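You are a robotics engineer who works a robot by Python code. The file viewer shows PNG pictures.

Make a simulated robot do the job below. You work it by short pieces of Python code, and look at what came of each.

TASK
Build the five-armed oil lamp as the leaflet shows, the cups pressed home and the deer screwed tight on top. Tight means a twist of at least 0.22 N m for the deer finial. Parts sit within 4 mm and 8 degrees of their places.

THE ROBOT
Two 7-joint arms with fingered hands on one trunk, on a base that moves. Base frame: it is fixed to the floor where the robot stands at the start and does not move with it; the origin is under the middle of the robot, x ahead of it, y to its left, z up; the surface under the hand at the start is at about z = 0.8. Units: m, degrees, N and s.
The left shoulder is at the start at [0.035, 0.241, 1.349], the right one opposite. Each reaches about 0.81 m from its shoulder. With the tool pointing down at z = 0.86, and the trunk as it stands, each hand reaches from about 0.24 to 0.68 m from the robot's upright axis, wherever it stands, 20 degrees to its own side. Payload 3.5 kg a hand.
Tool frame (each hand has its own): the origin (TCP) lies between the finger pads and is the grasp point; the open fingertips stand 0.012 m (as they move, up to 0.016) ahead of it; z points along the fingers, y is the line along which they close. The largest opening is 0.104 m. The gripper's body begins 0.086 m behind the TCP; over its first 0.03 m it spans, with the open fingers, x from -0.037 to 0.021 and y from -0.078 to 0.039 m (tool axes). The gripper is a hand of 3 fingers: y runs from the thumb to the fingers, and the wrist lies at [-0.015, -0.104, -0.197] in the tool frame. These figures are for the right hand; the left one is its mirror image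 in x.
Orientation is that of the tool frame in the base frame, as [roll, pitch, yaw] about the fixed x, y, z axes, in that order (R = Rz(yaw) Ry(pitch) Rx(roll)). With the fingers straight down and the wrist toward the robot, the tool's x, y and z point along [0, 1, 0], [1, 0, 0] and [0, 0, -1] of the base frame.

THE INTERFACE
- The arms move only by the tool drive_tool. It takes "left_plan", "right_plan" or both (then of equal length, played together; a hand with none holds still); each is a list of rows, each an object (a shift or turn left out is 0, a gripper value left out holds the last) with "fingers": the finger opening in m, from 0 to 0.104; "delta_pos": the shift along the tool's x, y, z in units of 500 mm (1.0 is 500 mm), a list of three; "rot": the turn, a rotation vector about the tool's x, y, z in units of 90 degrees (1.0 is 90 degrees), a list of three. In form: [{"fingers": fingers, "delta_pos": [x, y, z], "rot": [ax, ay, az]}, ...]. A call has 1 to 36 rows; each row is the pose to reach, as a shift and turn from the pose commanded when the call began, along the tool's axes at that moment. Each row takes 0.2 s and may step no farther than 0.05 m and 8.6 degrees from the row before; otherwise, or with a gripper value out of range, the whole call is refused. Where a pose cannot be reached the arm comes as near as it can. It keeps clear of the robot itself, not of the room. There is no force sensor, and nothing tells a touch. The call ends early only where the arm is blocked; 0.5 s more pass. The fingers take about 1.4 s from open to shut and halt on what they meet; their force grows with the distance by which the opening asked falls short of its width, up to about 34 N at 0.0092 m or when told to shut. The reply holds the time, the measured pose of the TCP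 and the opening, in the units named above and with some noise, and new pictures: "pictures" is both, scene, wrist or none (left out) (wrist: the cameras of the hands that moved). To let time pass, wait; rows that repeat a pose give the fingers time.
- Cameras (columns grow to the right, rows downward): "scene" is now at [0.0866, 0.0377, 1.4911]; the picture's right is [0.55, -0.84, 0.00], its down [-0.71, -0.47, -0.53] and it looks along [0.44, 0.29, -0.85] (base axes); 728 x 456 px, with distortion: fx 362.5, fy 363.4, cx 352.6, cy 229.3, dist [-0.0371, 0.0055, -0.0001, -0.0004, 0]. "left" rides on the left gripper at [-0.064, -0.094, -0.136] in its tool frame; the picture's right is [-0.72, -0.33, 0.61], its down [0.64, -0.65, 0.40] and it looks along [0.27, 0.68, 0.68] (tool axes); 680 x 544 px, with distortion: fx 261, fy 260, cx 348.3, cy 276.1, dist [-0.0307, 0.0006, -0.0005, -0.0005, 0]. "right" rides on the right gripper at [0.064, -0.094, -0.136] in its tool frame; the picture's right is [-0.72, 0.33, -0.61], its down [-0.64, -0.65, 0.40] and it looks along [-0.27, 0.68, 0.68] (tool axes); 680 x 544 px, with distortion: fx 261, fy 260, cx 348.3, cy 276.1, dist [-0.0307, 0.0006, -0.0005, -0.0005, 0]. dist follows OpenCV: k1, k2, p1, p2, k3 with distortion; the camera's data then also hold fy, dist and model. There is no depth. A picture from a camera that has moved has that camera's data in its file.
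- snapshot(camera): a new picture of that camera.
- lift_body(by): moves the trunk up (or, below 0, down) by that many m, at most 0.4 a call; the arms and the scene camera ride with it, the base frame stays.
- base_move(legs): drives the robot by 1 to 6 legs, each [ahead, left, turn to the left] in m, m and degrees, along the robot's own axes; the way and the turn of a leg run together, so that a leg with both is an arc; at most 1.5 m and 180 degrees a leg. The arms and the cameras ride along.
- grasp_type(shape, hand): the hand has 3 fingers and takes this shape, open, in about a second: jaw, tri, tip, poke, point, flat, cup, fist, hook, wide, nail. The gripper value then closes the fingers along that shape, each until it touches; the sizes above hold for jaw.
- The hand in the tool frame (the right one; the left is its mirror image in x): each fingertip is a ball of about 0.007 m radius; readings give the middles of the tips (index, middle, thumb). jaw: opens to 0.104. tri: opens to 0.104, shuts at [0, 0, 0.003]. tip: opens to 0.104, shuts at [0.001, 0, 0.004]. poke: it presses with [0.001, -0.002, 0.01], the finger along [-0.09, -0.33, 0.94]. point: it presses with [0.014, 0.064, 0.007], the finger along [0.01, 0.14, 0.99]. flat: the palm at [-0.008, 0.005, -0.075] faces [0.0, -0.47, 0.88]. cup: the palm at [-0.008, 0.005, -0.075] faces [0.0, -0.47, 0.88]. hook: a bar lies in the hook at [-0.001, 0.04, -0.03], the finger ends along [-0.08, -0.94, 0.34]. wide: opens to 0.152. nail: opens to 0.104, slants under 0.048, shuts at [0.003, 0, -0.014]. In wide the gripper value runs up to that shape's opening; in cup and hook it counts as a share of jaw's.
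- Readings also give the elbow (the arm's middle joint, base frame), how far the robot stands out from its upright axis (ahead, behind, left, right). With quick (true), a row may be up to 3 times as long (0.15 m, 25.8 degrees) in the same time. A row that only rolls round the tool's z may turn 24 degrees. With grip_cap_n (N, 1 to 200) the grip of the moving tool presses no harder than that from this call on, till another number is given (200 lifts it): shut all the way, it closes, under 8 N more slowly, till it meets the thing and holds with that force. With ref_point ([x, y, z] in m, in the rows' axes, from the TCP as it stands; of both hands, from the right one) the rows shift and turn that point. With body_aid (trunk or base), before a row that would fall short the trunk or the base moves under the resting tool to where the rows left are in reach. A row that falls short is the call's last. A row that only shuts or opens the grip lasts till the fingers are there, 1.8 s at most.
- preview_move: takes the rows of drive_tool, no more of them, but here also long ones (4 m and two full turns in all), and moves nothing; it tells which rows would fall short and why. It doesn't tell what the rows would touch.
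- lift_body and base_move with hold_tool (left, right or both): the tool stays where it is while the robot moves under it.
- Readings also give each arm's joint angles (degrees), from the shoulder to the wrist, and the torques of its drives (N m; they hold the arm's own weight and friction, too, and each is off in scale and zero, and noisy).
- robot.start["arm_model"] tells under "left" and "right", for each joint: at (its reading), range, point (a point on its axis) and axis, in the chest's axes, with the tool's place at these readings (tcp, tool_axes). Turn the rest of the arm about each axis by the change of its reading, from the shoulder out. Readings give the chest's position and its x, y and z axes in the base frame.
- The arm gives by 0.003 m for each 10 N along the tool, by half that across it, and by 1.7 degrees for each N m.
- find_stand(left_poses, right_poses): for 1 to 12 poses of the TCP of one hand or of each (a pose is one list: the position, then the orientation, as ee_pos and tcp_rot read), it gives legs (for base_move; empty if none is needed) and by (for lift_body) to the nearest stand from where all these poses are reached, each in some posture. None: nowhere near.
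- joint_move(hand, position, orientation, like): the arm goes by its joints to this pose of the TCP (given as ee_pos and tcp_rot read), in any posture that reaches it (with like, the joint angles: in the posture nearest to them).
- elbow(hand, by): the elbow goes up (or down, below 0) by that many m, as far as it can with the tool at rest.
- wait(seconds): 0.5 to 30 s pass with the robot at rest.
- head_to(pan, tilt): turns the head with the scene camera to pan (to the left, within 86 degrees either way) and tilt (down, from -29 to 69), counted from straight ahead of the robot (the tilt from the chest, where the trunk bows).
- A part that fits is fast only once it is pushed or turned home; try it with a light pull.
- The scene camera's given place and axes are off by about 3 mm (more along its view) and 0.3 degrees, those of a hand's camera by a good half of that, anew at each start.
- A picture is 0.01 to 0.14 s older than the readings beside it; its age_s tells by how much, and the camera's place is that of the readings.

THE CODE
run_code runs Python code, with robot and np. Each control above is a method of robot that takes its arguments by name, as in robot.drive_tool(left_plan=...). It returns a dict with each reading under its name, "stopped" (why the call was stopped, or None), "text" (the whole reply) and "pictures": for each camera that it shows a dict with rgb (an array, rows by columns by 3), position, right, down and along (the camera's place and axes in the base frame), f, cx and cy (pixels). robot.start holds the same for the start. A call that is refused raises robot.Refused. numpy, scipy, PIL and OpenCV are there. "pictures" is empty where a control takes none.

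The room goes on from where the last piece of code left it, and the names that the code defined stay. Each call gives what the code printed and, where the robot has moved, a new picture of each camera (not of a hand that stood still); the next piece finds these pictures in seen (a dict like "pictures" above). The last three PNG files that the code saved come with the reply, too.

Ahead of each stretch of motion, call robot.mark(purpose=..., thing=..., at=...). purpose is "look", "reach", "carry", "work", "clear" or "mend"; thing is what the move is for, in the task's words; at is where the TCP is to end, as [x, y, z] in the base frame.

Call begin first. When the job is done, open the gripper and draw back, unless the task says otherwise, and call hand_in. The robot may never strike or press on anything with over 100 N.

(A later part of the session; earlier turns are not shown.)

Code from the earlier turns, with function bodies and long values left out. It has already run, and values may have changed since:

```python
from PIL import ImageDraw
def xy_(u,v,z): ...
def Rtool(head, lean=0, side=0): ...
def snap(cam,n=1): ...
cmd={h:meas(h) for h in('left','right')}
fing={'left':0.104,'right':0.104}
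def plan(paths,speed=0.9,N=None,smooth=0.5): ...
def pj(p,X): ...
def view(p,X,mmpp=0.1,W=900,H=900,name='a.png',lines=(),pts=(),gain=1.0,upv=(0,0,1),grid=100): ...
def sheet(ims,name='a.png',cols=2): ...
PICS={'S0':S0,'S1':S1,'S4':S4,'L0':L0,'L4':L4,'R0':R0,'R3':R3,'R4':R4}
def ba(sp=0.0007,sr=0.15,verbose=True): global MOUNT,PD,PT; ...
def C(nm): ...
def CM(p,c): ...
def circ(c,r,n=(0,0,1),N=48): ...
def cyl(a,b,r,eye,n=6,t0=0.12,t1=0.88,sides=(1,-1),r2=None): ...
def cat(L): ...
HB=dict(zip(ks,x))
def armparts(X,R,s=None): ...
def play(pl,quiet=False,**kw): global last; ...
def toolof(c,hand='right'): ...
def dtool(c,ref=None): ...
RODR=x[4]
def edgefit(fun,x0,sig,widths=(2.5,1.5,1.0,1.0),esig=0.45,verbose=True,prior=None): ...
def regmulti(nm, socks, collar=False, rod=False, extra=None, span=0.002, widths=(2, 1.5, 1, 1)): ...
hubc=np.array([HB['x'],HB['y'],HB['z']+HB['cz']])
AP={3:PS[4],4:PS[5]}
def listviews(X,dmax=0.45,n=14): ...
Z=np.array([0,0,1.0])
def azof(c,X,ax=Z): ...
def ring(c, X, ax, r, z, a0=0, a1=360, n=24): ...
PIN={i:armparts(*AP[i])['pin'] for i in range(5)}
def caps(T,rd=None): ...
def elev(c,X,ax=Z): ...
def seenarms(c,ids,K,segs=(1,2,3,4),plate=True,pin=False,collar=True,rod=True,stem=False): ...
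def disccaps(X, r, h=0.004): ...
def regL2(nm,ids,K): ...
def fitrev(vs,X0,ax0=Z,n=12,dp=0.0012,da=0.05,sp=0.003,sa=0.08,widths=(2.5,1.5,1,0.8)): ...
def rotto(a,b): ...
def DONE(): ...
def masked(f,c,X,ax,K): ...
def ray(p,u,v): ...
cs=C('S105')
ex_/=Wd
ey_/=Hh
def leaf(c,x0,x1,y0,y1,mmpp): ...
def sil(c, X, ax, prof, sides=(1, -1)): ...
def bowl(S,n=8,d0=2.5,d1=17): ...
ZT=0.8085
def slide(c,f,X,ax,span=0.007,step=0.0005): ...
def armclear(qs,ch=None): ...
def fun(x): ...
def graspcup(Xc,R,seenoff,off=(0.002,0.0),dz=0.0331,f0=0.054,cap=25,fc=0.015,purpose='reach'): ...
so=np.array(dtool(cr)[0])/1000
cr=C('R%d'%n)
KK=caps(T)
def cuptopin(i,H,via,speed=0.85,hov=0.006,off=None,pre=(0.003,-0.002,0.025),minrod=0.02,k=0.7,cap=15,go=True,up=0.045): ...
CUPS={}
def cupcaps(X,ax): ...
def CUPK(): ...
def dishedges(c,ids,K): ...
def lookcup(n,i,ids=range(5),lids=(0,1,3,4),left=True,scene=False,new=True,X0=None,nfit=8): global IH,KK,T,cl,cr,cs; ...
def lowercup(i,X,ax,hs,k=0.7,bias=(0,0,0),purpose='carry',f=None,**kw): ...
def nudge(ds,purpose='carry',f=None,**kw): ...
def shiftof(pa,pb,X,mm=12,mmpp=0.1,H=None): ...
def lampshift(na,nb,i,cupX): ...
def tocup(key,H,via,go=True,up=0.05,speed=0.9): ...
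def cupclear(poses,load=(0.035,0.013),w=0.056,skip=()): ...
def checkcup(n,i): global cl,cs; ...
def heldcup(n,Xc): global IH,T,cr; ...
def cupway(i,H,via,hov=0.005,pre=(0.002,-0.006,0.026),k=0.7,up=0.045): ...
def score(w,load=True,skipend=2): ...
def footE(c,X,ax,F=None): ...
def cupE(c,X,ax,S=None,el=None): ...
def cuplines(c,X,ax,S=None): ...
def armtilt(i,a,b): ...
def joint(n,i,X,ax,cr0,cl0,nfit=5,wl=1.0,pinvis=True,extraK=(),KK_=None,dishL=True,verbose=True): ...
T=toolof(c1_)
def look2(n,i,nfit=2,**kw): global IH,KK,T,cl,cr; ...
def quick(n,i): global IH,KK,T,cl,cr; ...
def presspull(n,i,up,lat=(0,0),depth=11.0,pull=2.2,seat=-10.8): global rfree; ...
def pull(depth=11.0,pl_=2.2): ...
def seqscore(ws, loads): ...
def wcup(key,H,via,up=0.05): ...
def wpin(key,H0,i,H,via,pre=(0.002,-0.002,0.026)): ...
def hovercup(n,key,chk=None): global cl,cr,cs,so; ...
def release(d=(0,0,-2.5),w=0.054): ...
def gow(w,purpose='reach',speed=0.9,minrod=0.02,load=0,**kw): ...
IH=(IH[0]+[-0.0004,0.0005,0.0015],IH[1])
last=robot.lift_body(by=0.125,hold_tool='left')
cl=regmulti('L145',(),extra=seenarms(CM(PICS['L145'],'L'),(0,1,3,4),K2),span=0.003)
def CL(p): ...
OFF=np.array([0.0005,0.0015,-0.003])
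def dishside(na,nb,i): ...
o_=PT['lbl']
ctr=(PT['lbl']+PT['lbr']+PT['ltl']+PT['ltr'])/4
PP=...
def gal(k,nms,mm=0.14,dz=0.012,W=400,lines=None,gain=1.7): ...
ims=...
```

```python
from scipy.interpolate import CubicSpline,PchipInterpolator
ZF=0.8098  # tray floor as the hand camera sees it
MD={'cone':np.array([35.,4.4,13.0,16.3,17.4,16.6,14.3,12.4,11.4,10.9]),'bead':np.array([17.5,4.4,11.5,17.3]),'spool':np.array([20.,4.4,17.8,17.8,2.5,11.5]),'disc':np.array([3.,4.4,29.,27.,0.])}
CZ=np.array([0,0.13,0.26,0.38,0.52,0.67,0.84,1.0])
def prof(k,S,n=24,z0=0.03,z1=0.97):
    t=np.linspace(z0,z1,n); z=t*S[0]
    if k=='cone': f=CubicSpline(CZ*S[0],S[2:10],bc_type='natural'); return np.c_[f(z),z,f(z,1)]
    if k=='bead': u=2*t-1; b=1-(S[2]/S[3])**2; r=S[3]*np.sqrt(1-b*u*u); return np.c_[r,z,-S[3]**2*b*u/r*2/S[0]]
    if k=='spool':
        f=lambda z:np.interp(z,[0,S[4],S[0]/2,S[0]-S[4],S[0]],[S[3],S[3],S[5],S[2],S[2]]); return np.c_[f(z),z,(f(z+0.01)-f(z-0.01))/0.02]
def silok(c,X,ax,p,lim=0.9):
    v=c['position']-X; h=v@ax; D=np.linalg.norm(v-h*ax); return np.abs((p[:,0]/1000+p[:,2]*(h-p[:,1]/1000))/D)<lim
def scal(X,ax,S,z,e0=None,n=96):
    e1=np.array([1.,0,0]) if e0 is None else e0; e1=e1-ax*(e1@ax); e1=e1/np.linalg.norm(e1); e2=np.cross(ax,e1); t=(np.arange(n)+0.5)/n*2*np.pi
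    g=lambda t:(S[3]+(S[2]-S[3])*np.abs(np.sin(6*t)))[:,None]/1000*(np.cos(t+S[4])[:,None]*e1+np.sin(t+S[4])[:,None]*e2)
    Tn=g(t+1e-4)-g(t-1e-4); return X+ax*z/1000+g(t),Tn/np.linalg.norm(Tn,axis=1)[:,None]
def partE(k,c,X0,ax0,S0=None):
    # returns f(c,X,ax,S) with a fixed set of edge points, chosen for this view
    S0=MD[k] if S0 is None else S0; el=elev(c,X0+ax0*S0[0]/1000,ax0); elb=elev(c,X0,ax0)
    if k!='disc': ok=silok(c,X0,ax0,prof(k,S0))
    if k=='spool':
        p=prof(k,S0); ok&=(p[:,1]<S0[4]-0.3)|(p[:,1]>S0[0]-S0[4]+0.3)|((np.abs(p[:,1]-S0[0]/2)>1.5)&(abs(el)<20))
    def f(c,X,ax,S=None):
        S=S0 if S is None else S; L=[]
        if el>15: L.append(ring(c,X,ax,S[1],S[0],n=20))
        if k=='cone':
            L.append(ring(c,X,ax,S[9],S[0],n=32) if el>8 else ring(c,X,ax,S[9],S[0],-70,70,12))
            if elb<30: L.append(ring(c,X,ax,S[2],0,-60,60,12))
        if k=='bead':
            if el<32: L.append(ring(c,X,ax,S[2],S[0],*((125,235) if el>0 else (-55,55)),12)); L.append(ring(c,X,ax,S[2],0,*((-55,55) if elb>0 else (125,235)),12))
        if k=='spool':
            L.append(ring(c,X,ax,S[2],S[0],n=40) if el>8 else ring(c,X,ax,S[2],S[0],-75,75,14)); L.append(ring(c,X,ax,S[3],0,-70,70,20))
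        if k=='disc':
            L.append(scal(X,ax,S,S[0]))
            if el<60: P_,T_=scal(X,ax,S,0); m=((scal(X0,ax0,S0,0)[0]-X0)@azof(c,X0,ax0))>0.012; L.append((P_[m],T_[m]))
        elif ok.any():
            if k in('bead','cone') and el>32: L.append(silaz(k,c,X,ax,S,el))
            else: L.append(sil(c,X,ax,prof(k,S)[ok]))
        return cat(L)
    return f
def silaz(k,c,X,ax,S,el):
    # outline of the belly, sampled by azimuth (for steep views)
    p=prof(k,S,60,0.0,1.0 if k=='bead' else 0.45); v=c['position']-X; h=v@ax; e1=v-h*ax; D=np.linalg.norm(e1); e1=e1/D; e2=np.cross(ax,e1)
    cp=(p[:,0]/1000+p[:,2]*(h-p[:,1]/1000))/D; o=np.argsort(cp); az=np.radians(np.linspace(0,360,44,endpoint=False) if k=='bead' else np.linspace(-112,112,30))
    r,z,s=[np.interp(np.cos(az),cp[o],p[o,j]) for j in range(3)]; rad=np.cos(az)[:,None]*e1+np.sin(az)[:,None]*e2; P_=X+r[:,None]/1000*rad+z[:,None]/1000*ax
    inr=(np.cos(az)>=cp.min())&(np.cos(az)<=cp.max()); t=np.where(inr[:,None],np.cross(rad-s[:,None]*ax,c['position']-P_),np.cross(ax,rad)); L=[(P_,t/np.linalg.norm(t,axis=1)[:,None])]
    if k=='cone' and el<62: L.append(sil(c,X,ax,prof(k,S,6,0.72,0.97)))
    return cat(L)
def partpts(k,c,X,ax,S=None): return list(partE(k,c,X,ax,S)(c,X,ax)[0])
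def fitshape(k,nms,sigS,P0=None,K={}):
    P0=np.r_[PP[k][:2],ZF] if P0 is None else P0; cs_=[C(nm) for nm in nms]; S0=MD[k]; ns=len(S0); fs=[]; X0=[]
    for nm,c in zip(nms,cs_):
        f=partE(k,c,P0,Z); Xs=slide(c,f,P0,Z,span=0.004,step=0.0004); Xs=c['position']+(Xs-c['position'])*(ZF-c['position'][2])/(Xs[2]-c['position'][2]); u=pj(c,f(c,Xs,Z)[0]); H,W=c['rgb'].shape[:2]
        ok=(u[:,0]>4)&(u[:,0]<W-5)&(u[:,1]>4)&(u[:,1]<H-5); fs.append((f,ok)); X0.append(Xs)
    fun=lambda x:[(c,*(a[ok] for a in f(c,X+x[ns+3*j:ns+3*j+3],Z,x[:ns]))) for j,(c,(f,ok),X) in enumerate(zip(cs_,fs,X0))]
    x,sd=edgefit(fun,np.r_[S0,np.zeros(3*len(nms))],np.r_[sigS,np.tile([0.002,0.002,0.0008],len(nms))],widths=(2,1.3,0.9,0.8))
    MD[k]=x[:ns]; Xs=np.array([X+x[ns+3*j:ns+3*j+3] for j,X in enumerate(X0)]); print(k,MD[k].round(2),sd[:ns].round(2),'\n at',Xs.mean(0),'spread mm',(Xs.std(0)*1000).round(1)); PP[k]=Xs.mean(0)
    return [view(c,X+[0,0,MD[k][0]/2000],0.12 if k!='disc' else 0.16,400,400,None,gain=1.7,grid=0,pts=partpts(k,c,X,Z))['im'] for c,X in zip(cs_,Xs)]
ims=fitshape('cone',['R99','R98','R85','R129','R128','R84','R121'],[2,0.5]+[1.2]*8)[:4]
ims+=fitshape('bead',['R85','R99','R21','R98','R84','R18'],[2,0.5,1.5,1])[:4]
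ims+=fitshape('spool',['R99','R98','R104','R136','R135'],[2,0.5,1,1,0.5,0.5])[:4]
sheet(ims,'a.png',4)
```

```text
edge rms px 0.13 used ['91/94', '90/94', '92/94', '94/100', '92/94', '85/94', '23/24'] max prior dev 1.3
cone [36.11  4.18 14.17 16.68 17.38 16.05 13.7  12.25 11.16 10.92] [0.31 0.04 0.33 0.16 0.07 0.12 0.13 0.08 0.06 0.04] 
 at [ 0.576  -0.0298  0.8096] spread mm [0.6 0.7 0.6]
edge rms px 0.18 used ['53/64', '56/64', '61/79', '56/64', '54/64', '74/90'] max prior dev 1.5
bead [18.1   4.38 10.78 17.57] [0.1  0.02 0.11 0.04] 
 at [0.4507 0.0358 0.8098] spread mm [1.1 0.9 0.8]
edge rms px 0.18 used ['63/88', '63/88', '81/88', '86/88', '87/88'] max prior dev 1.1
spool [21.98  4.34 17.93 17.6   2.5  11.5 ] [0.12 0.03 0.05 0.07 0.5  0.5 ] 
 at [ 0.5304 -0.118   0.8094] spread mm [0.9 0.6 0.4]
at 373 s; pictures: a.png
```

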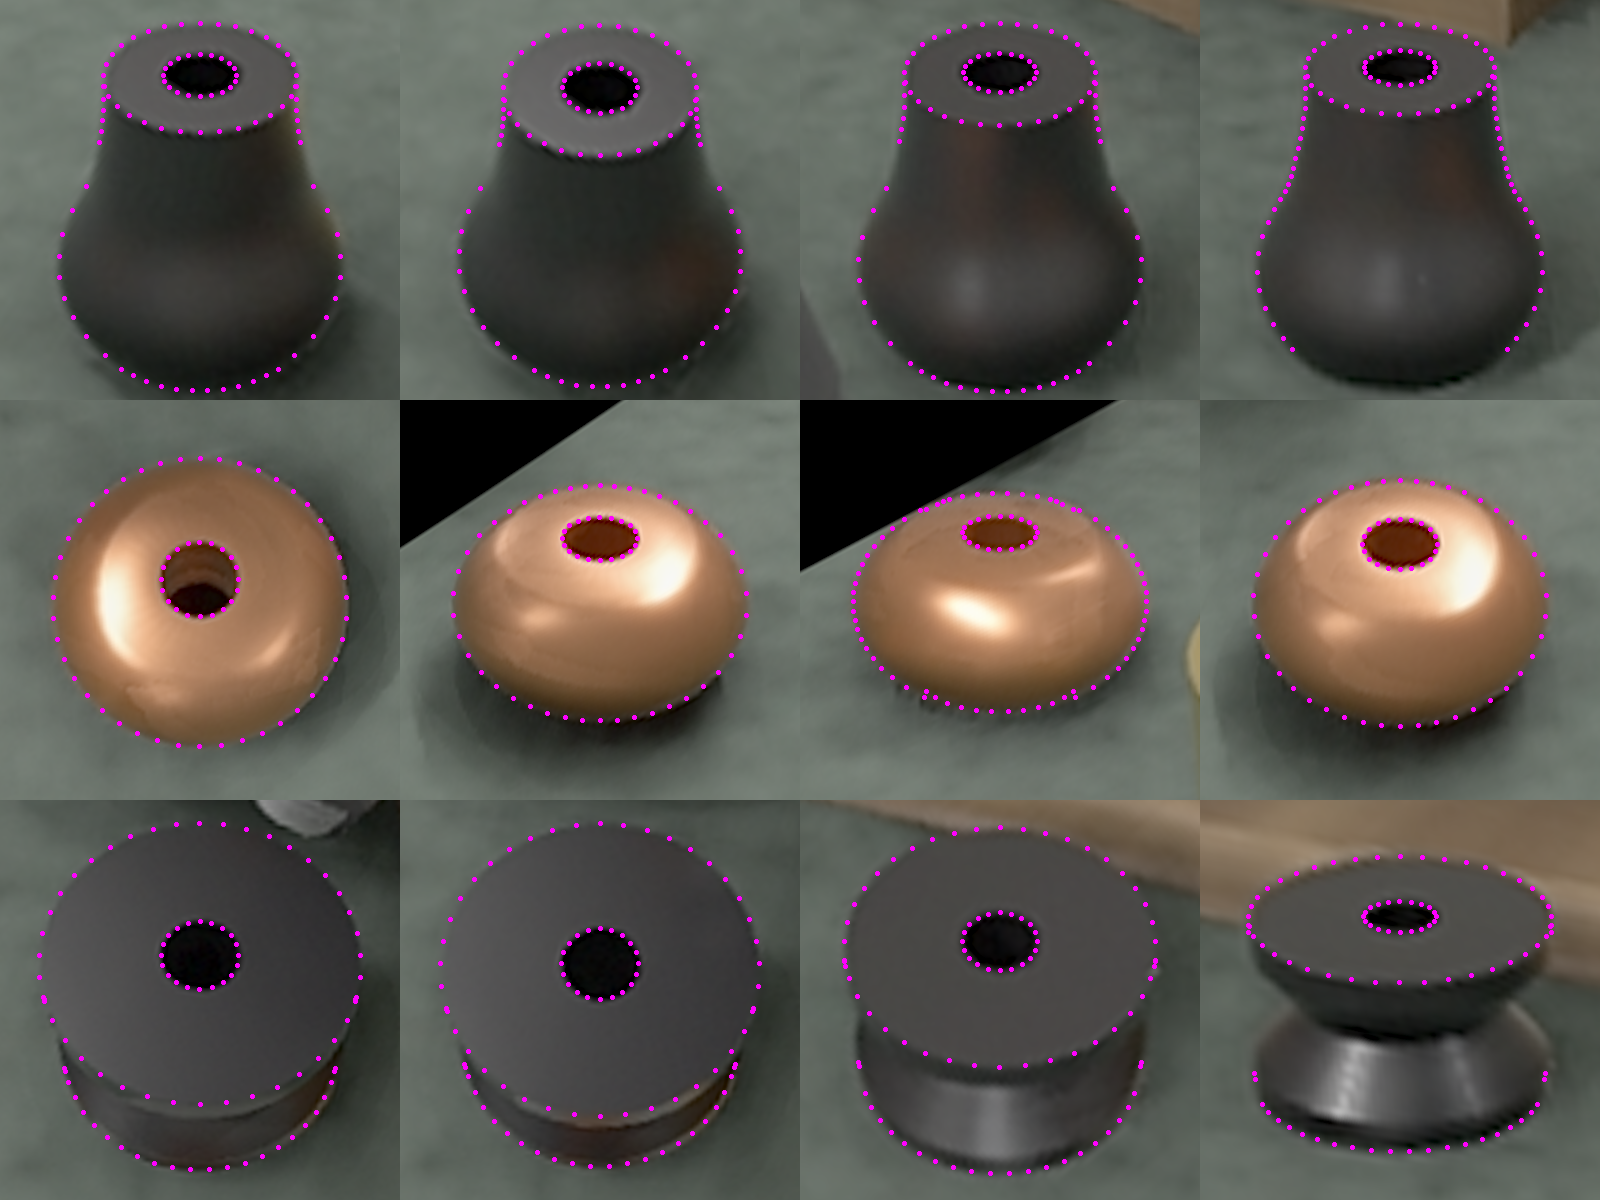

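```python
ROD=np.array([HB['x'],HB['y'],1.0375]); print(ROD,HB)
def wto(Xh,H,via,f,up=0.05,pre=(-0.008,0.012,0.04)):
    X,R=cmd['right']; Rh=Rtool(H)
    return [(X+[0,0,up],R,fing['right'] if fing['right']>0.03 else f)]+[(np.array(a),b,f) for a,b in via]+[(Xh+pre,Rh,f),(Xh,Rh,f)]
def wrod(Xg,H0,H,via,dz,pre=(0.004,-0.004,0.016),up=0.04):
    Xp=ROD+[0,0,dz]; Rp=Rtool(H)
    return [(Xg+[0,0,up],Rtool(H0))]+[(np.array(a),b) for a,b in via]+[(Xp+pre,Rp),(Xp,Rp)]
for H0 in(5,15,25):
    Xh=PP['cone']+[0,0,0.07]; Xg=PP['cone']+[0,0,0.032]
    v1=[((0.52,0.37,1.02),Rtool(50)),((0.565,0.15,0.96),Rtool(H0+12))]
    v2=[((0.565,0.13,0.95),Rtool(H0+12)),((0.50,0.29,1.04),Rtool(48)),((0.39,0.37,1.085),Rtool(64))]
    print(H0)
    for o in seqscore([wto(Xh,H0,v1,0.046),[(Xg,Rtool(H0))],wrod(Xg,H0,68,v2,0.037)],[0,0,1]): print(o)
```

```text
[0.3238 0.3856 1.0375] {'x': np.float64(0.3238041046522156), 'y': np.float64(0.385612078066161), 'z': np.float64(0.9287761308020405), 'a': np.float64(103.34336514004134), 'r': np.float64(0.029147023515660644), 'ho': np.float64(0.00845246763825798), 'hi': np.float64(0.004168306020615046), 'cr': np.float64(0.01624732181511439), 'cz': np.float64(0.020232868709580642)}
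5
{'n': 16, 'marg': 27.0, 'err': 0.0, 'q2': 32, 'v': -0.264, 'rod': 0.056, 'cups': 0.044, 'end': [-37.0, 26.0, 30.0, 103.0, 15.0, -47.0, 41.0]}
{'n': 1, 'marg': 32.9, 'err': 0.0, 'q2': 25, 'v': -0.246, 'rod': 0.362, 'cups': 1.0, 'end': [-33.0, 25.0, 27.0, 95.0, 12.0, -41.0, 41.0]}
{'n': 17, 'marg': 15.3, 'err': 0.0, 'q2': 36, 'v': -0.256, 'rod': 0.005, 'cups': 0.044, 'end': [21.0, 20.0, -33.0, 128.0, 13.0, -98.0, 29.0]}
15
{'n': 16, 'marg': 24.9, 'err': 0.0, 'q2': 35, 'v': -0.278, 'rod': 0.056, 'cups': 0.044, 'end': [-40.0, 29.0, 30.0, 101.0, 24.0, -41.0, 29.0]}
{'n': 1, 'marg': 30.4, 'err': 0.0, 'q2': 28, 'v': -0.261, 'rod': 0.376, 'cups': 1.0, 'end': [-36.0, 28.0, 26.0, 93.0, 23.0, -35.0, 28.0]}
{'n': 17, 'marg': 15.3, 'err': 0.0, 'q2': 37, 'v': -0.271, 'rod': 0.005, 'cups': 0.044, 'end': [21.0, 20.0, -33.0, 128.0, 13.0, -98.0, 30.0]}
25
{'n': 16, 'marg': 22.1, 'err': 0.0, 'q2': 38, 'v': -0.292, 'rod': 0.056, 'cups': 0.044, 'end': [-42.0, 33.0, 30.0, 98.0, 37.0, -35.0, 15.0]}
{'n': 1, 'marg': 28.0, 'err': 0.0, 'q2': 33, 'v': -0.277, 'rod': 0.392, 'cups': 1.0, 'end': [-38.0, 33.0, 25.0, 90.0, 36.0, -29.0, 13.0]}
{'n': 17, 'marg': 15.3, 'err': 0.0, 'q2': 39, 'v': -0.285, 'rod': 0.005, 'cups': 0.044, 'end': [21.0, 20.0, -33.0, 128.0, 13.0, -98.0, 29.0]}
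at 373 s; pictures: none, as the robot has not moved
```

```python
def fitpart(k,cams,X,ax,K,n=6,dp=0.0008,da=0.02,**kw):
    return fitrev([(c,masked(partE(k,c,X,ax),c,X,ax,K)) for c in cams],X,ax,n=n,dp=dp,da=da,**kw)
def hoverpart(n,k,chk=None):
    global cr,cl,cs,so
    PICS['R%d'%n]=snap('right',6); PICS['L%d'%n]=snap('left',6); PICS['S%d'%n]=snap('scene',6)
    cr=C('R%d'%n); KK=caps(toolof(cr)); so=np.array(dtool(cr)[0])/1000; X0=PP[k]
    f=masked(partE(k,cr,X0,Z),cr,X0,Z,KK); X1=slide(cr,f,X0,Z,span=0.004); X1=cr['position']+(X1-cr['position'])*(X0[2]-cr['position'][2])/(X1[2]-cr['position'][2])
    Xc,axc=fitpart(k,[cr],X1,Z,KK,dp=0.0006,da=0,sp=0.0012,sa=0.003); print(Xc,(Xc-X0)*1000,dtool(cr))
    ims=[view(cr,Xc+[0,0,MD[k][0]/2000],0.13,600,600,None,gain=1.6,pts=partpts(k,cr,Xc,axc))['im']]
    if chk is not None: ims+=[im.resize((600,600)) for im in checkcup(n,chk)]
    else: ims+=[view(CL(PICS['L%d'%n]),hubc+[0,0,0.045],0.2,600,600,None,gain=1.3)['im'],view(CM(PICS['S%d'%n],'S'),hubc+[0,0,0.03],0.25,600,600,None,gain=1.2)['im']]
    sheet(ims,'a.png',3); return Xc
release((0.2,0.4,-2.0)); THING='black cone'; H0=20
v1=[((0.52,0.37,1.02),Rtool(50)),((0.565,0.15,0.96),Rtool(H0+10))]
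pl=gow(wto(PP['cone']+[0,0,0.07],H0,v1,0.046))
Xc=hoverpart(151,'cone',1)
```

```text
width 0.0538
16 rows; every row is in reach
right fingertips at the last pose, as now bent (base frame): [[0.605, -0.013, 0.875], [0.611, -0.029, 0.875], [0.542, -0.042, 0.876]]
rod 0.056
right pos [ 0.5762 -0.0329  0.8787] meas-cmd mm [ 0.2 -3.1 -0.9] rot [-0.06 -0.13  0.2 ] w 0.046 q [-41.3, 30.9, 29.9, 99.0, 30.6, -36.7, 21.7] tq [-1.54, 6.74, 5.41, 3.19, -0.08, 0.68, -0.05] elbow [0.2541, -0.2106, 1.1798]
t 378.1 chest [-0.0005, 0.1346, 1.3794] stopped None
scores [40.7, 40.7, 40.6, 40.6, 40.6, 40.6] sd [0.29 0.1  0.49] [0.2 0.1]
[ 0.5756 -0.0295  0.8102] [-0.321   0.2115  0.5735] (array([-0.1, -1.4, -1.1]), array([-0.02, -0.27,  0.26]))
edge rms px 0.32 used ['164/186'] max prior dev 1.0
L151 [-0.4 -0.7  0.6] [-0.06  0.1  -0.02]
edge rms px 0.29 used ['182/200'] max prior dev 1.1
S151 [-0.8 -0.9 -0.5] [-0.01  0.08  0.13]
scores [39.5, 39.4, 39.3, 39.2, 39.2, 39.1] sd [0.25 0.2  0.12] [0.4 0.3]
hole bottom - pin top mm [ 0.46  0.44 -0.03] up -9.71 axis diff deg [-0.7 -1.9]
at 378 s; pictures: scene, right, a.png
```

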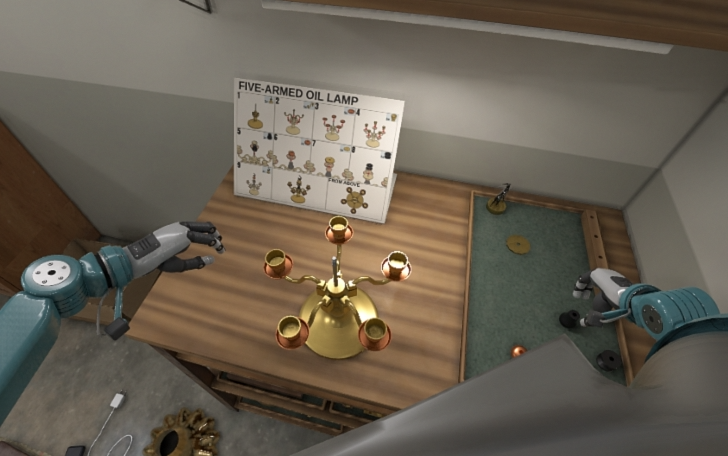

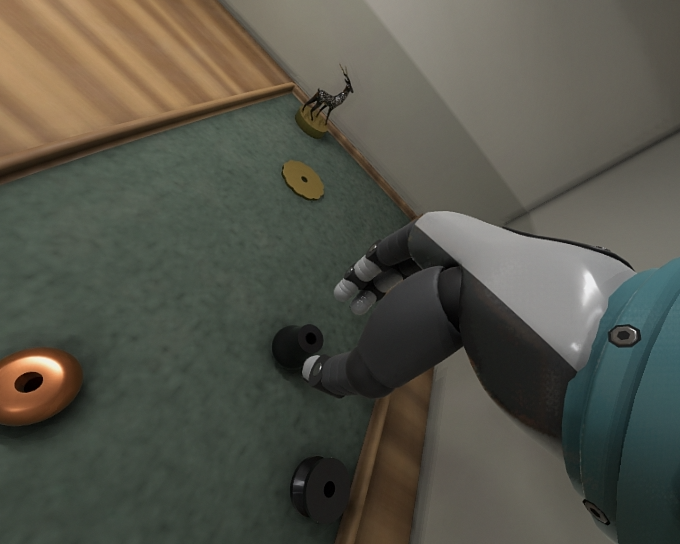

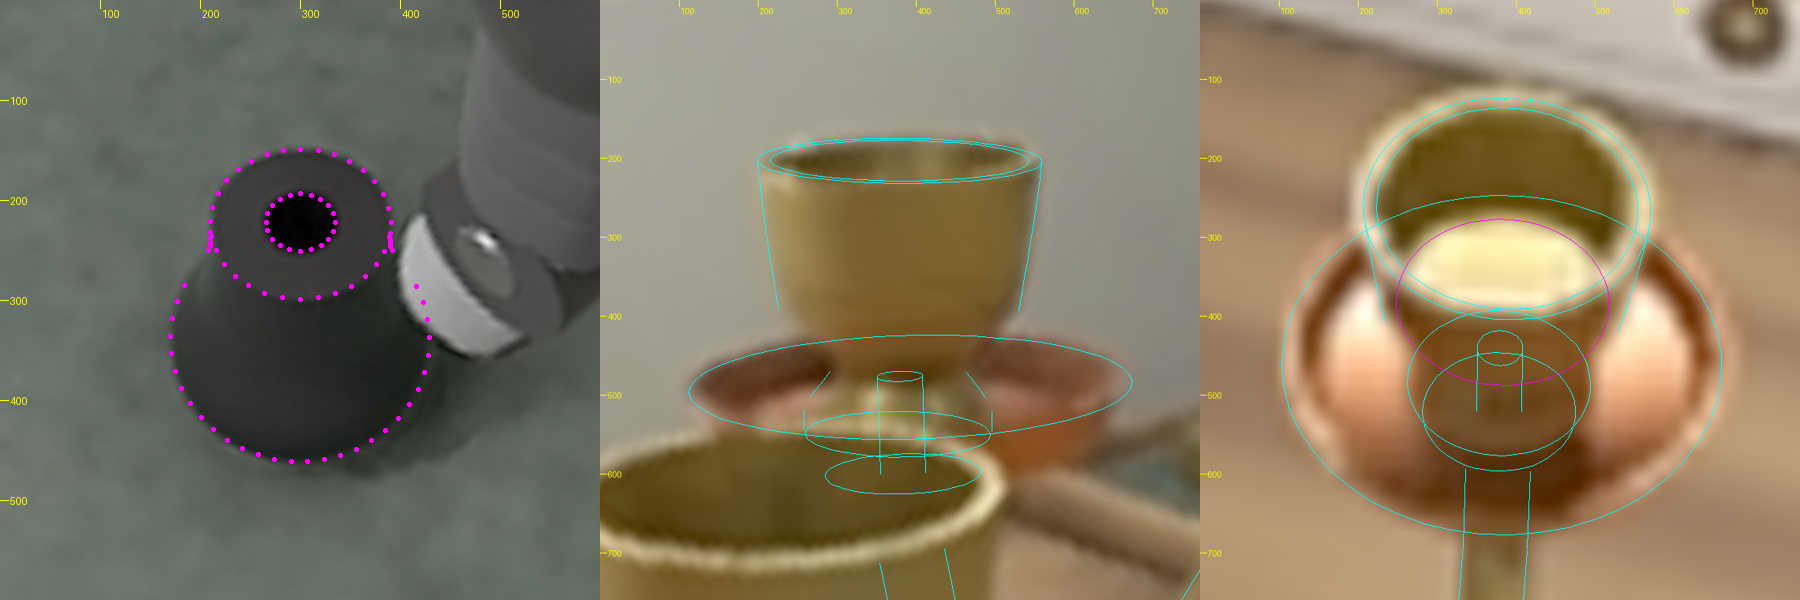

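```python
dishside(148,151,1); dishside(150,151,1)
def heldpart(n,k,Xc):
    global cr,T,IH
    PICS['R%d'%n]=snap('right',6); cr=C('R%d'%n); T=toolof(cr); KK=caps(T); print(dtool(cr))
    Xq,axq=fitpart(k,[cr],Xc,Z,KK,n=8,dp=0.001,da=0.02,sp=0.002,sa=0.05); print(Xq,(Xq-Xc)*1000,np.degrees(axq[:2]))
    IH=(T[1].T@(Xq-T[0]),T[1].T@axq); print('in hand',(IH[0]*1000).round(1),np.degrees(IH[1][:2]).round(1))
    sheet([view(cr,Xq+[0,0,MD[k][0]/2000],0.1,800,700,None,gain=1.8,pts=l)['im'] for l in(partpts(k,cr,Xq,axq),())],'a.png',2)
graspcup(Xc,Rtool(H0),np.array([0.0,-0.0008,-0.0015]),off=(0.0022,0.0),dz=0.032,f0=0.042,cap=12,fc=0.005)
heldpart(152,'cone',Xc)
```

```text
148 151 dish right (-0.4, 0.9, 0.93) dish left (-0.3, 0.9, 1.0) cup (0.0, -0.1, 0.97) rod (0.1, -0.1, 0.88)
150 151 dish right (-0.8, -0.3, 0.96) dish left (-0.9, -1.0, 0.99) cup (-1.1, -0.8, 0.97) rod (-0.1, -0.2, 0.92)
right pos [ 0.5749 -0.0282  0.8435] meas-cmd mm [ 0.  -1.5 -0.2] rot [-0.06 -0.13  0.2 ] w 0.0164 q [-36.5, 29.6, 25.8, 91.7, 28.6, -32.4, 20.2] tq [-1.55, 6.87, 5.17, 2.69, -0.04, 0.81, -0.1] elbow [0.258, -0.1914, 1.1604]
t 380.4 chest [-0.0006, 0.1346, 1.3793] stopped None
[[0.0054, 0.0118, 0.0032], [-0.0109, 0.0164, 0.0039], [0.0009, -0.0158, 0.003]] [-1.9591 -0.9601  3.0678]
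(array([ 0.7, -0.5, -1.3]), array([-0.17, -0.21,  0.33]))
scores [38.2, 38.2, 38.2, 38.2, 38.1, 38.1, 28.2, 25.2] sd [0.49 0.15 0.92] [0.6 0.3]
[ 0.5762 -0.031   0.8089] [ 0.5243 -1.4426 -1.2599] [ 1.2627 -0.287 ]
in hand [-3.6 -0.8 33.4] [-0.9  1.2]
at 380 s; pictures: scene, right, a.png
```

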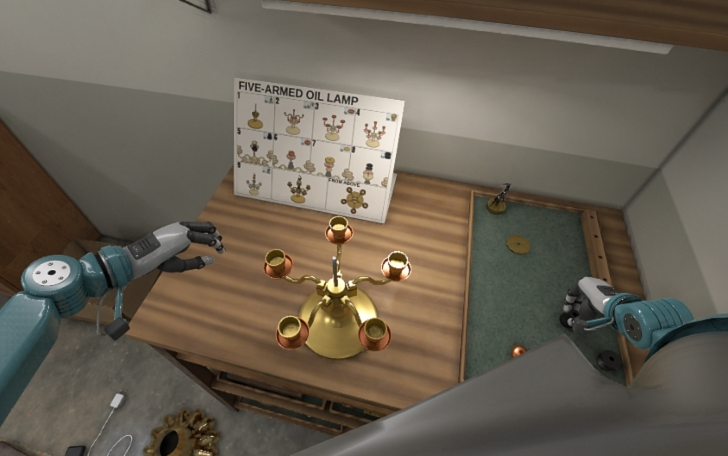

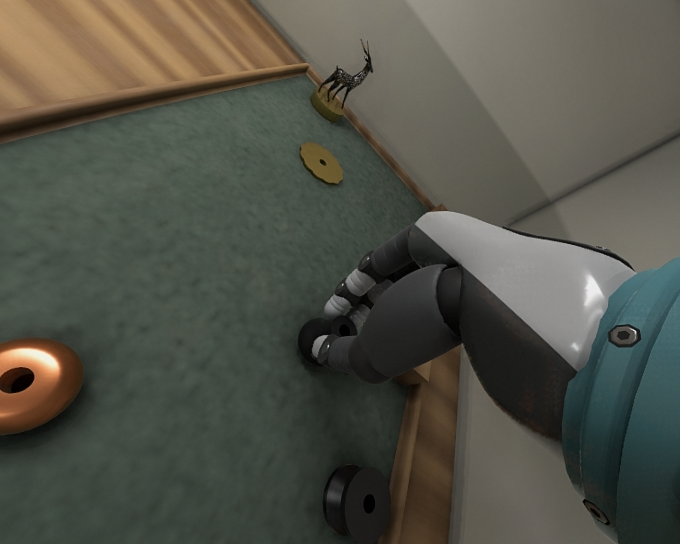

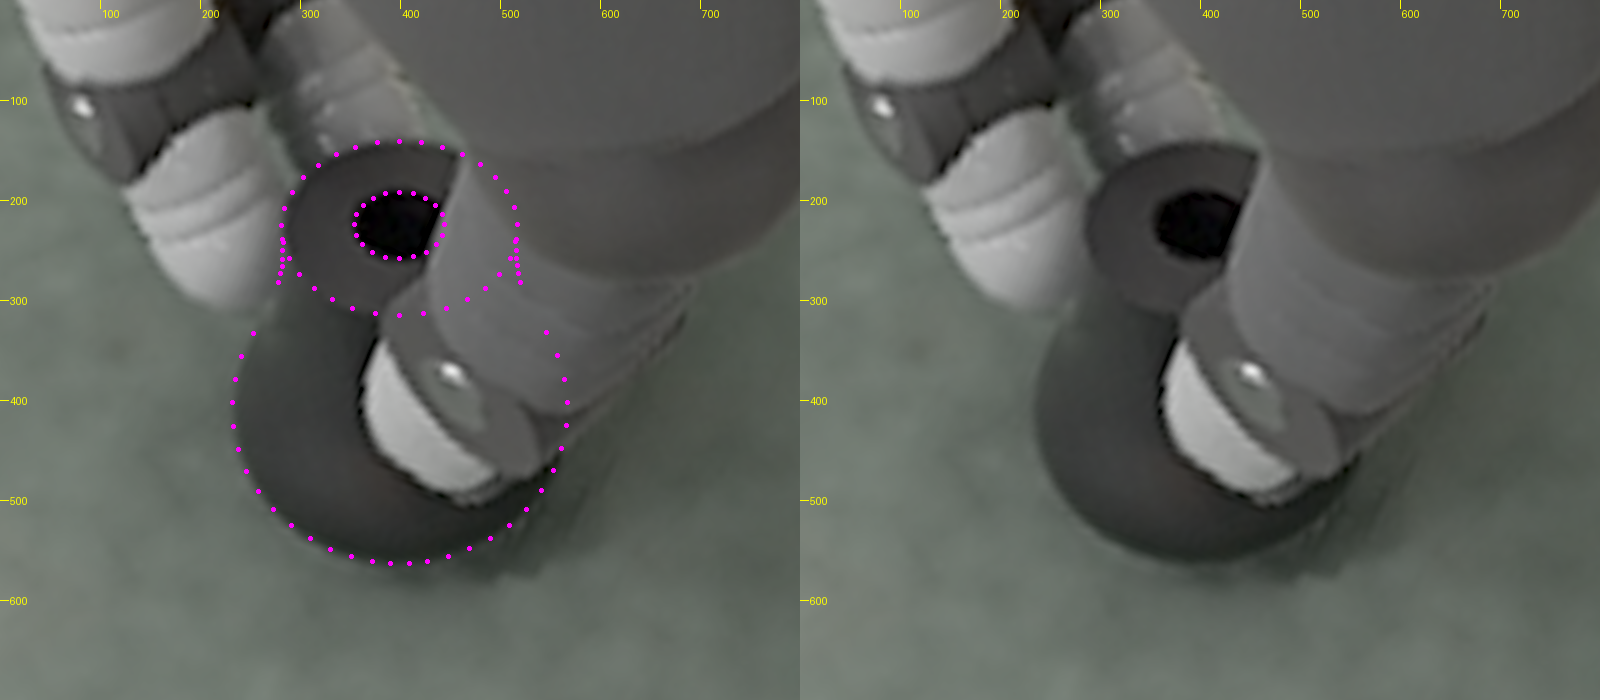

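```python
def inhand(n,k,ns=4):
    global cr,T,IH
    PICS['R%d'%n]=snap('right',ns); cr=C('R%d'%n); T=toolof(cr); KK=caps(T); X=T[0]+T[1]@IH[0]; ax=T[1]@IH[1]
    f=masked(partE(k,cr,X,ax),cr,X,ax,KK); X1=slide(cr,f,X,ax,span=0.004)
    Xq,axq=fitpart(k,[cr],X1,ax,KK,n=8,dp=0.0007,da=0.03,sp=0.0015,sa=0.05)
    IH=(T[1].T@(Xq-T[0]),T[1].T@axq); print('in hand',(IH[0]*1000).round(1),np.degrees(IH[1][:2]).round(1),last['right_fingertips'])
    sheet([view(cr,Xq+[0,0,MD[k][0]/2000],0.1,800,700,None,gain=1.8,pts=l)['im'] for l in(partpts(k,cr,Xq,axq),())],'a.png',2)
def lift(hs=(0.008,0.022,0.036),side=(0,0),cap=None):
    X,R=cmd['right']; rows=[(X+[side[0]*(h/hs[-1])**2,side[1]*(h/hs[-1])**2,h],R,fing['right']) for h in hs]
    robot.mark(purpose='carry',thing=THING,at=rows[-1][0].tolist()); play({'right':rows},**({} if cap is None else dict(grip_cap_n=cap)))
lift(cap=9); inhand(153,'cone')
```

```text
right pos [ 0.5747 -0.0272  0.8801] meas-cmd mm [-0.2 -0.5  0.4] rot [-0.06 -0.13  0.2 ] w 0.0157 q [-40.6, 30.5, 29.7, 99.7, 29.6, -37.9, 22.1] tq [-1.46, 6.94, 5.53, 2.97, -0.01, 0.94, -0.1] elbow [0.2532, -0.2049, 1.1741]
t 381.5 chest [-0.0004, 0.1346, 1.3793] stopped None
scores [43.4, 43.3, 43.2, 43.2, 43.2, 43.2, 43.1, 33.7] sd [0.42 0.16 0.82] [0.7 0.3]
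in hand [-3.8 -2.2 33. ] [-1.2  2.7] [[0.0063, 0.0111, 0.0042], [-0.0116, 0.0143, 0.0043], [0.0001, -0.0161, 0.0028]]
at 382 s; pictures: scene, right, a.png
```

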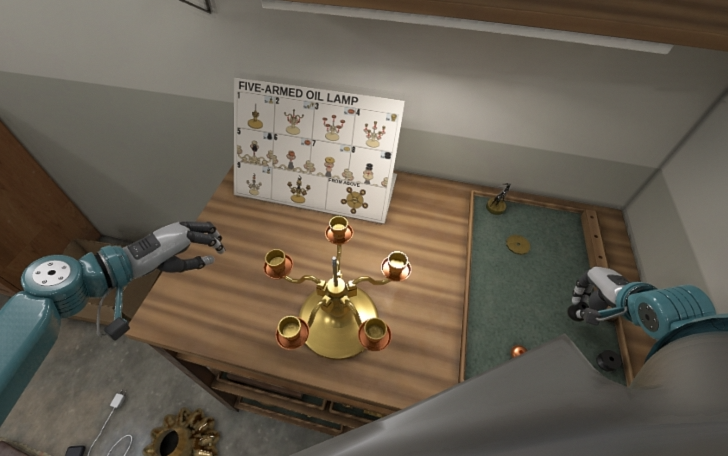

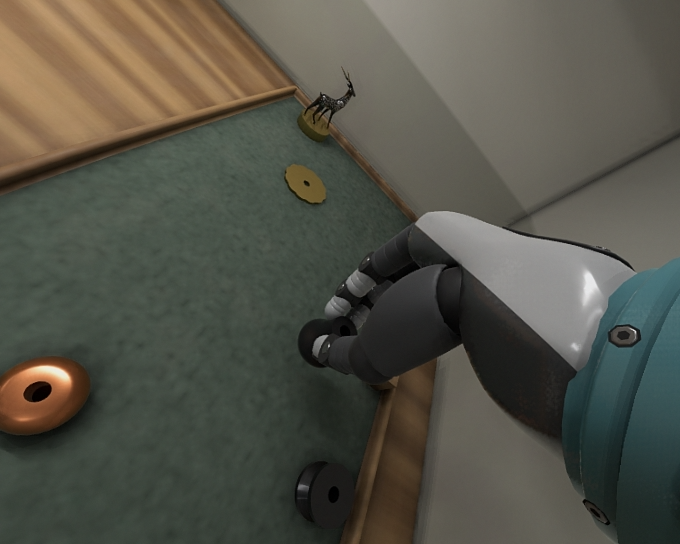

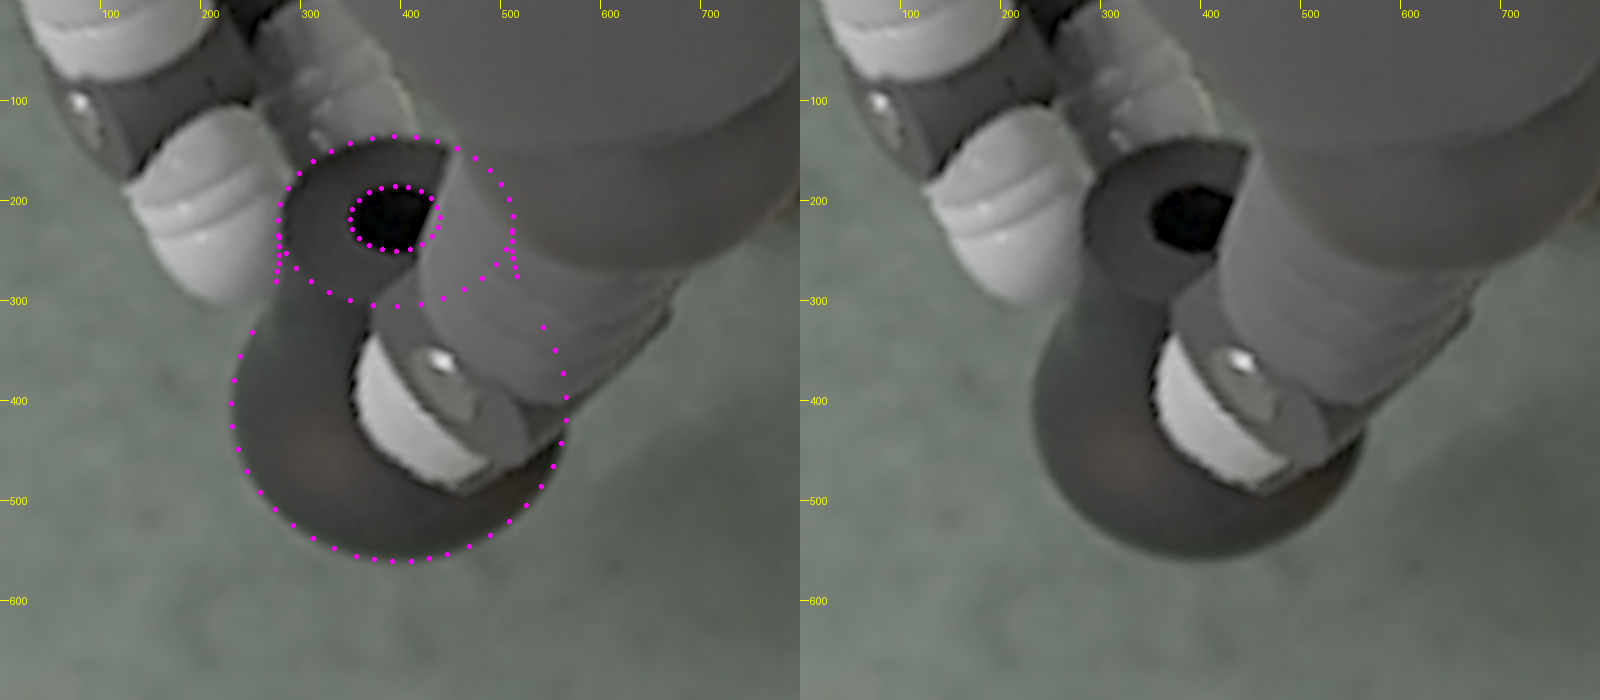

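```python
STACK=[]
def rodway(H,via,hov=0.005,pre=(0.004,-0.002,0.016),k=0.8,off=None):
    off=OFF if off is None else off; Rp=Rtool(H); a0=Rp@IH[1]; g=k*Z+(1-k)*a0; Rp=rotto(a0,g/np.linalg.norm(g))@Rp
    Xp=ROD+[0,0,hov]-Rp@IH[0]-off
    return [(np.array(a),b) for a,b in via]+[(Xp+pre,Rp),(Xp,Rp)]
def partcaps(k,X,ax):
    S=MD[k]
    if k=='cone': return [(X+ax*0.011,X+ax*0.012,0.0165),(X+ax*0.02,X+ax*0.028,0.0115)]
    if k=='bead': return disccaps(X+ax*0.009,0.0175,0.006)
    if k=='spool': return disccaps(X+ax*0.003,0.018,0.003)+disccaps(X+ax*0.019,0.018,0.003)+[(X+ax*0.01,X+ax*0.012,0.011)]
    if k=='disc': return disccaps(X+ax*0.0015,0.029,0.002)
    return [(X+ax*0.008,X+ax*0.009,0.024),(X+ax*0.03,X+ax*0.07,0.02)]
def STK(): return [c for k,X in STACK for c in partcaps(k,X,Z)]
def rodtopE(c): return cat([cyl([HB['x'],HB['y'],1.020],[HB['x'],HB['y'],1.035],RODR,c['position'],8,0,1)])
def relrod(X,ax):
    d=X-ROD; print('bottom - rod top mm',(d*1000).round(2),'tilt',np.degrees(ax[:2]).round(1))
def lookrod(n,k,new=True,X0=None,nfit=8,mm=0.1):
    global cr,cl,T,IH,KK
    if new: PICS['R%d'%n]=snap('right',6); PICS['L%d'%n]=snap('left',8); PICS['S%d'%n]=snap('scene',6)
    cr=CM(PICS['R%d'%n],'R'); T=toolof(cr); Kp=partcaps(k,T[0]+T[1]@IH[0],T[1]@IH[1]); K1=caps(T)+Kp+CUPK()+STK(); K2=K1+DONE()
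    e1=seenarms(cr,range(5),K2,collar=not STACK); e2=dishedges(cr,range(5),K1)
    cr=regmulti('R%d'%n,(),extra=lambda c:list(e1(c))+list(e2(c)),span=0.0025); T=toolof(cr); KK=caps(T); X=T[0]+T[1]@IH[0]; ax=T[1]@IH[1]; ax=ax/np.linalg.norm(ax)
    cl=regL2('L%d'%n,(0,1,3,4),KK+partcaps(k,X,ax)+DONE()+CUPK()+STK()); print('by hand:',end=' '); relrod(X,ax)
    if X0 is not None: X,ax=X0
    X,ax=fitpart(k,[cr,cl],X,ax,KK+CUPK()+[(hubc,ROD,0.004)]*0,n=nfit,dp=0.001); relrod(X,ax)
    IH=(T[1].T@(X-T[0]),T[1].T@ax); print('seen-cmd',dtool(cr),'in hand',(IH[0]*1000).round(1),np.degrees(IH[1][:2]).round(1)); at=X+ax*(MD[k][0]/2000-0.006)
    rl=lambda c:[(circ(ROD,RODR,Z),(0,255,0))]+[(np.array(a),(0,255,0)) for a in np.split(cyl(hubc,ROD,RODR,c['position'],2,0,1)[0],2)]
    sheet([view(c,at,mm,720,720,None,gain=1.5,lines=rl(c),pts=partpts(k,c,X,ax))['im'] for c in (cr,cl)]+[view(c,at,mm,720,720,None,gain=1.5)['im'] for c in (cr,cl)],'a.png',2)
    return X,ax
def bottomclear(poses,r=0.018):
    m=1
    for X,R,f in poses:
        b=X+R@IH[0]; m=min(m,np.hypot(max(np.linalg.norm(b[:2]-ROD[:2])-r-0.004,0),max(b[2]-ROD[2],0)))
    return m
v2=[((0.572,0.02,0.925),Rtool(H0+3)),((0.555,0.15,0.975),Rtool(H0+12)),((0.50,0.29,1.045),Rtool(48)),((0.39,0.37,1.09),Rtool(64))]
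OFF=np.array([0.0005,0.0015,-0.002])
w=rodway(68,v2); print(score(w)); p=plan({'right':w},speed=0.8)['right']; print(bottomclear(p),np.array([a[0] for a in p[-5:]]).round(4))
pl=gow(w,'carry',speed=0.8,minrod=-1); print(last['right_fingertips'])
Xq,axq=lookrod(154,'cone')
```

```text
{'n': 16, 'marg': np.float64(14.0), 'q2': 38, 'v': np.float64(-0.279), 'rod': np.float64(0.008), 'cups': np.float64(0.048), 'end': array([ 21.,  21., -35., 130.,  11., -97.,  31.])}
0.006999999999999895 [[0.4214 0.3469 1.077 ]
 [0.3886 0.3662 1.0872]
 [0.3513 0.3784 1.0901]
 [0.3277 0.3844 1.0828]
 [0.3196 0.3866 1.0775]]
17 rows; every row is in reach
right fingertips at the last pose, as now bent (base frame): [[0.318, 0.399, 1.073], [0.335, 0.396, 1.073], [0.313, 0.371, 1.073]]
rod 0.028
right pos [0.3201 0.3866 1.0772] meas-cmd mm [ 0.5  0.  -0.3] rot [ 0.05 -0.16 -0.08] w 0.014 q [20.4, 20.0, -34.4, 129.9, 10.0, -97.4, 29.8] tq [7.22, 1.42, 4.12, 3.85, -0.19, 0.89, -0.07] elbow [0.3463, 0.0576, 1.1129]
t 385.3 chest [-0.0005, 0.1348, 1.3793] stopped None
[[0.0063, 0.0111, 0.0042], [-0.0125, 0.0153, 0.0045], [0.0001, -0.0161, 0.0028]]
edge rms px 0.36 used ['262/301'] max prior dev 2.1
R154 [ 1.4 -1.2 -0.5] [ 0.05 -0.25 -0.02]
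edge rms px 0.32 used ['163/186'] max prior dev 1.2
L154 [-0.5 -0.8  0.7] [-0.11  0.12 -0.03]
by hand: bottom - rod top mm [-0.32  0.41  7.81] tilt [0.5 0.6]
scores [44.7, 44.6, 44.4, 44.4, 44.2, 44.2, 41.6, 33.7] sd [0.13 0.12 0.1 ] [0.3 0.4]
bottom - rod top mm [1.61 0.28 4.22] tilt [0.5 2.5]
seen-cmd (array([0.2, 2. , 0.8]), array([-0.18,  0.09,  0.1 ])) in hand [-5.6 -1.7 36.7] [-0.5  4.5]
at 385 s; pictures: scene, right, a.png
```

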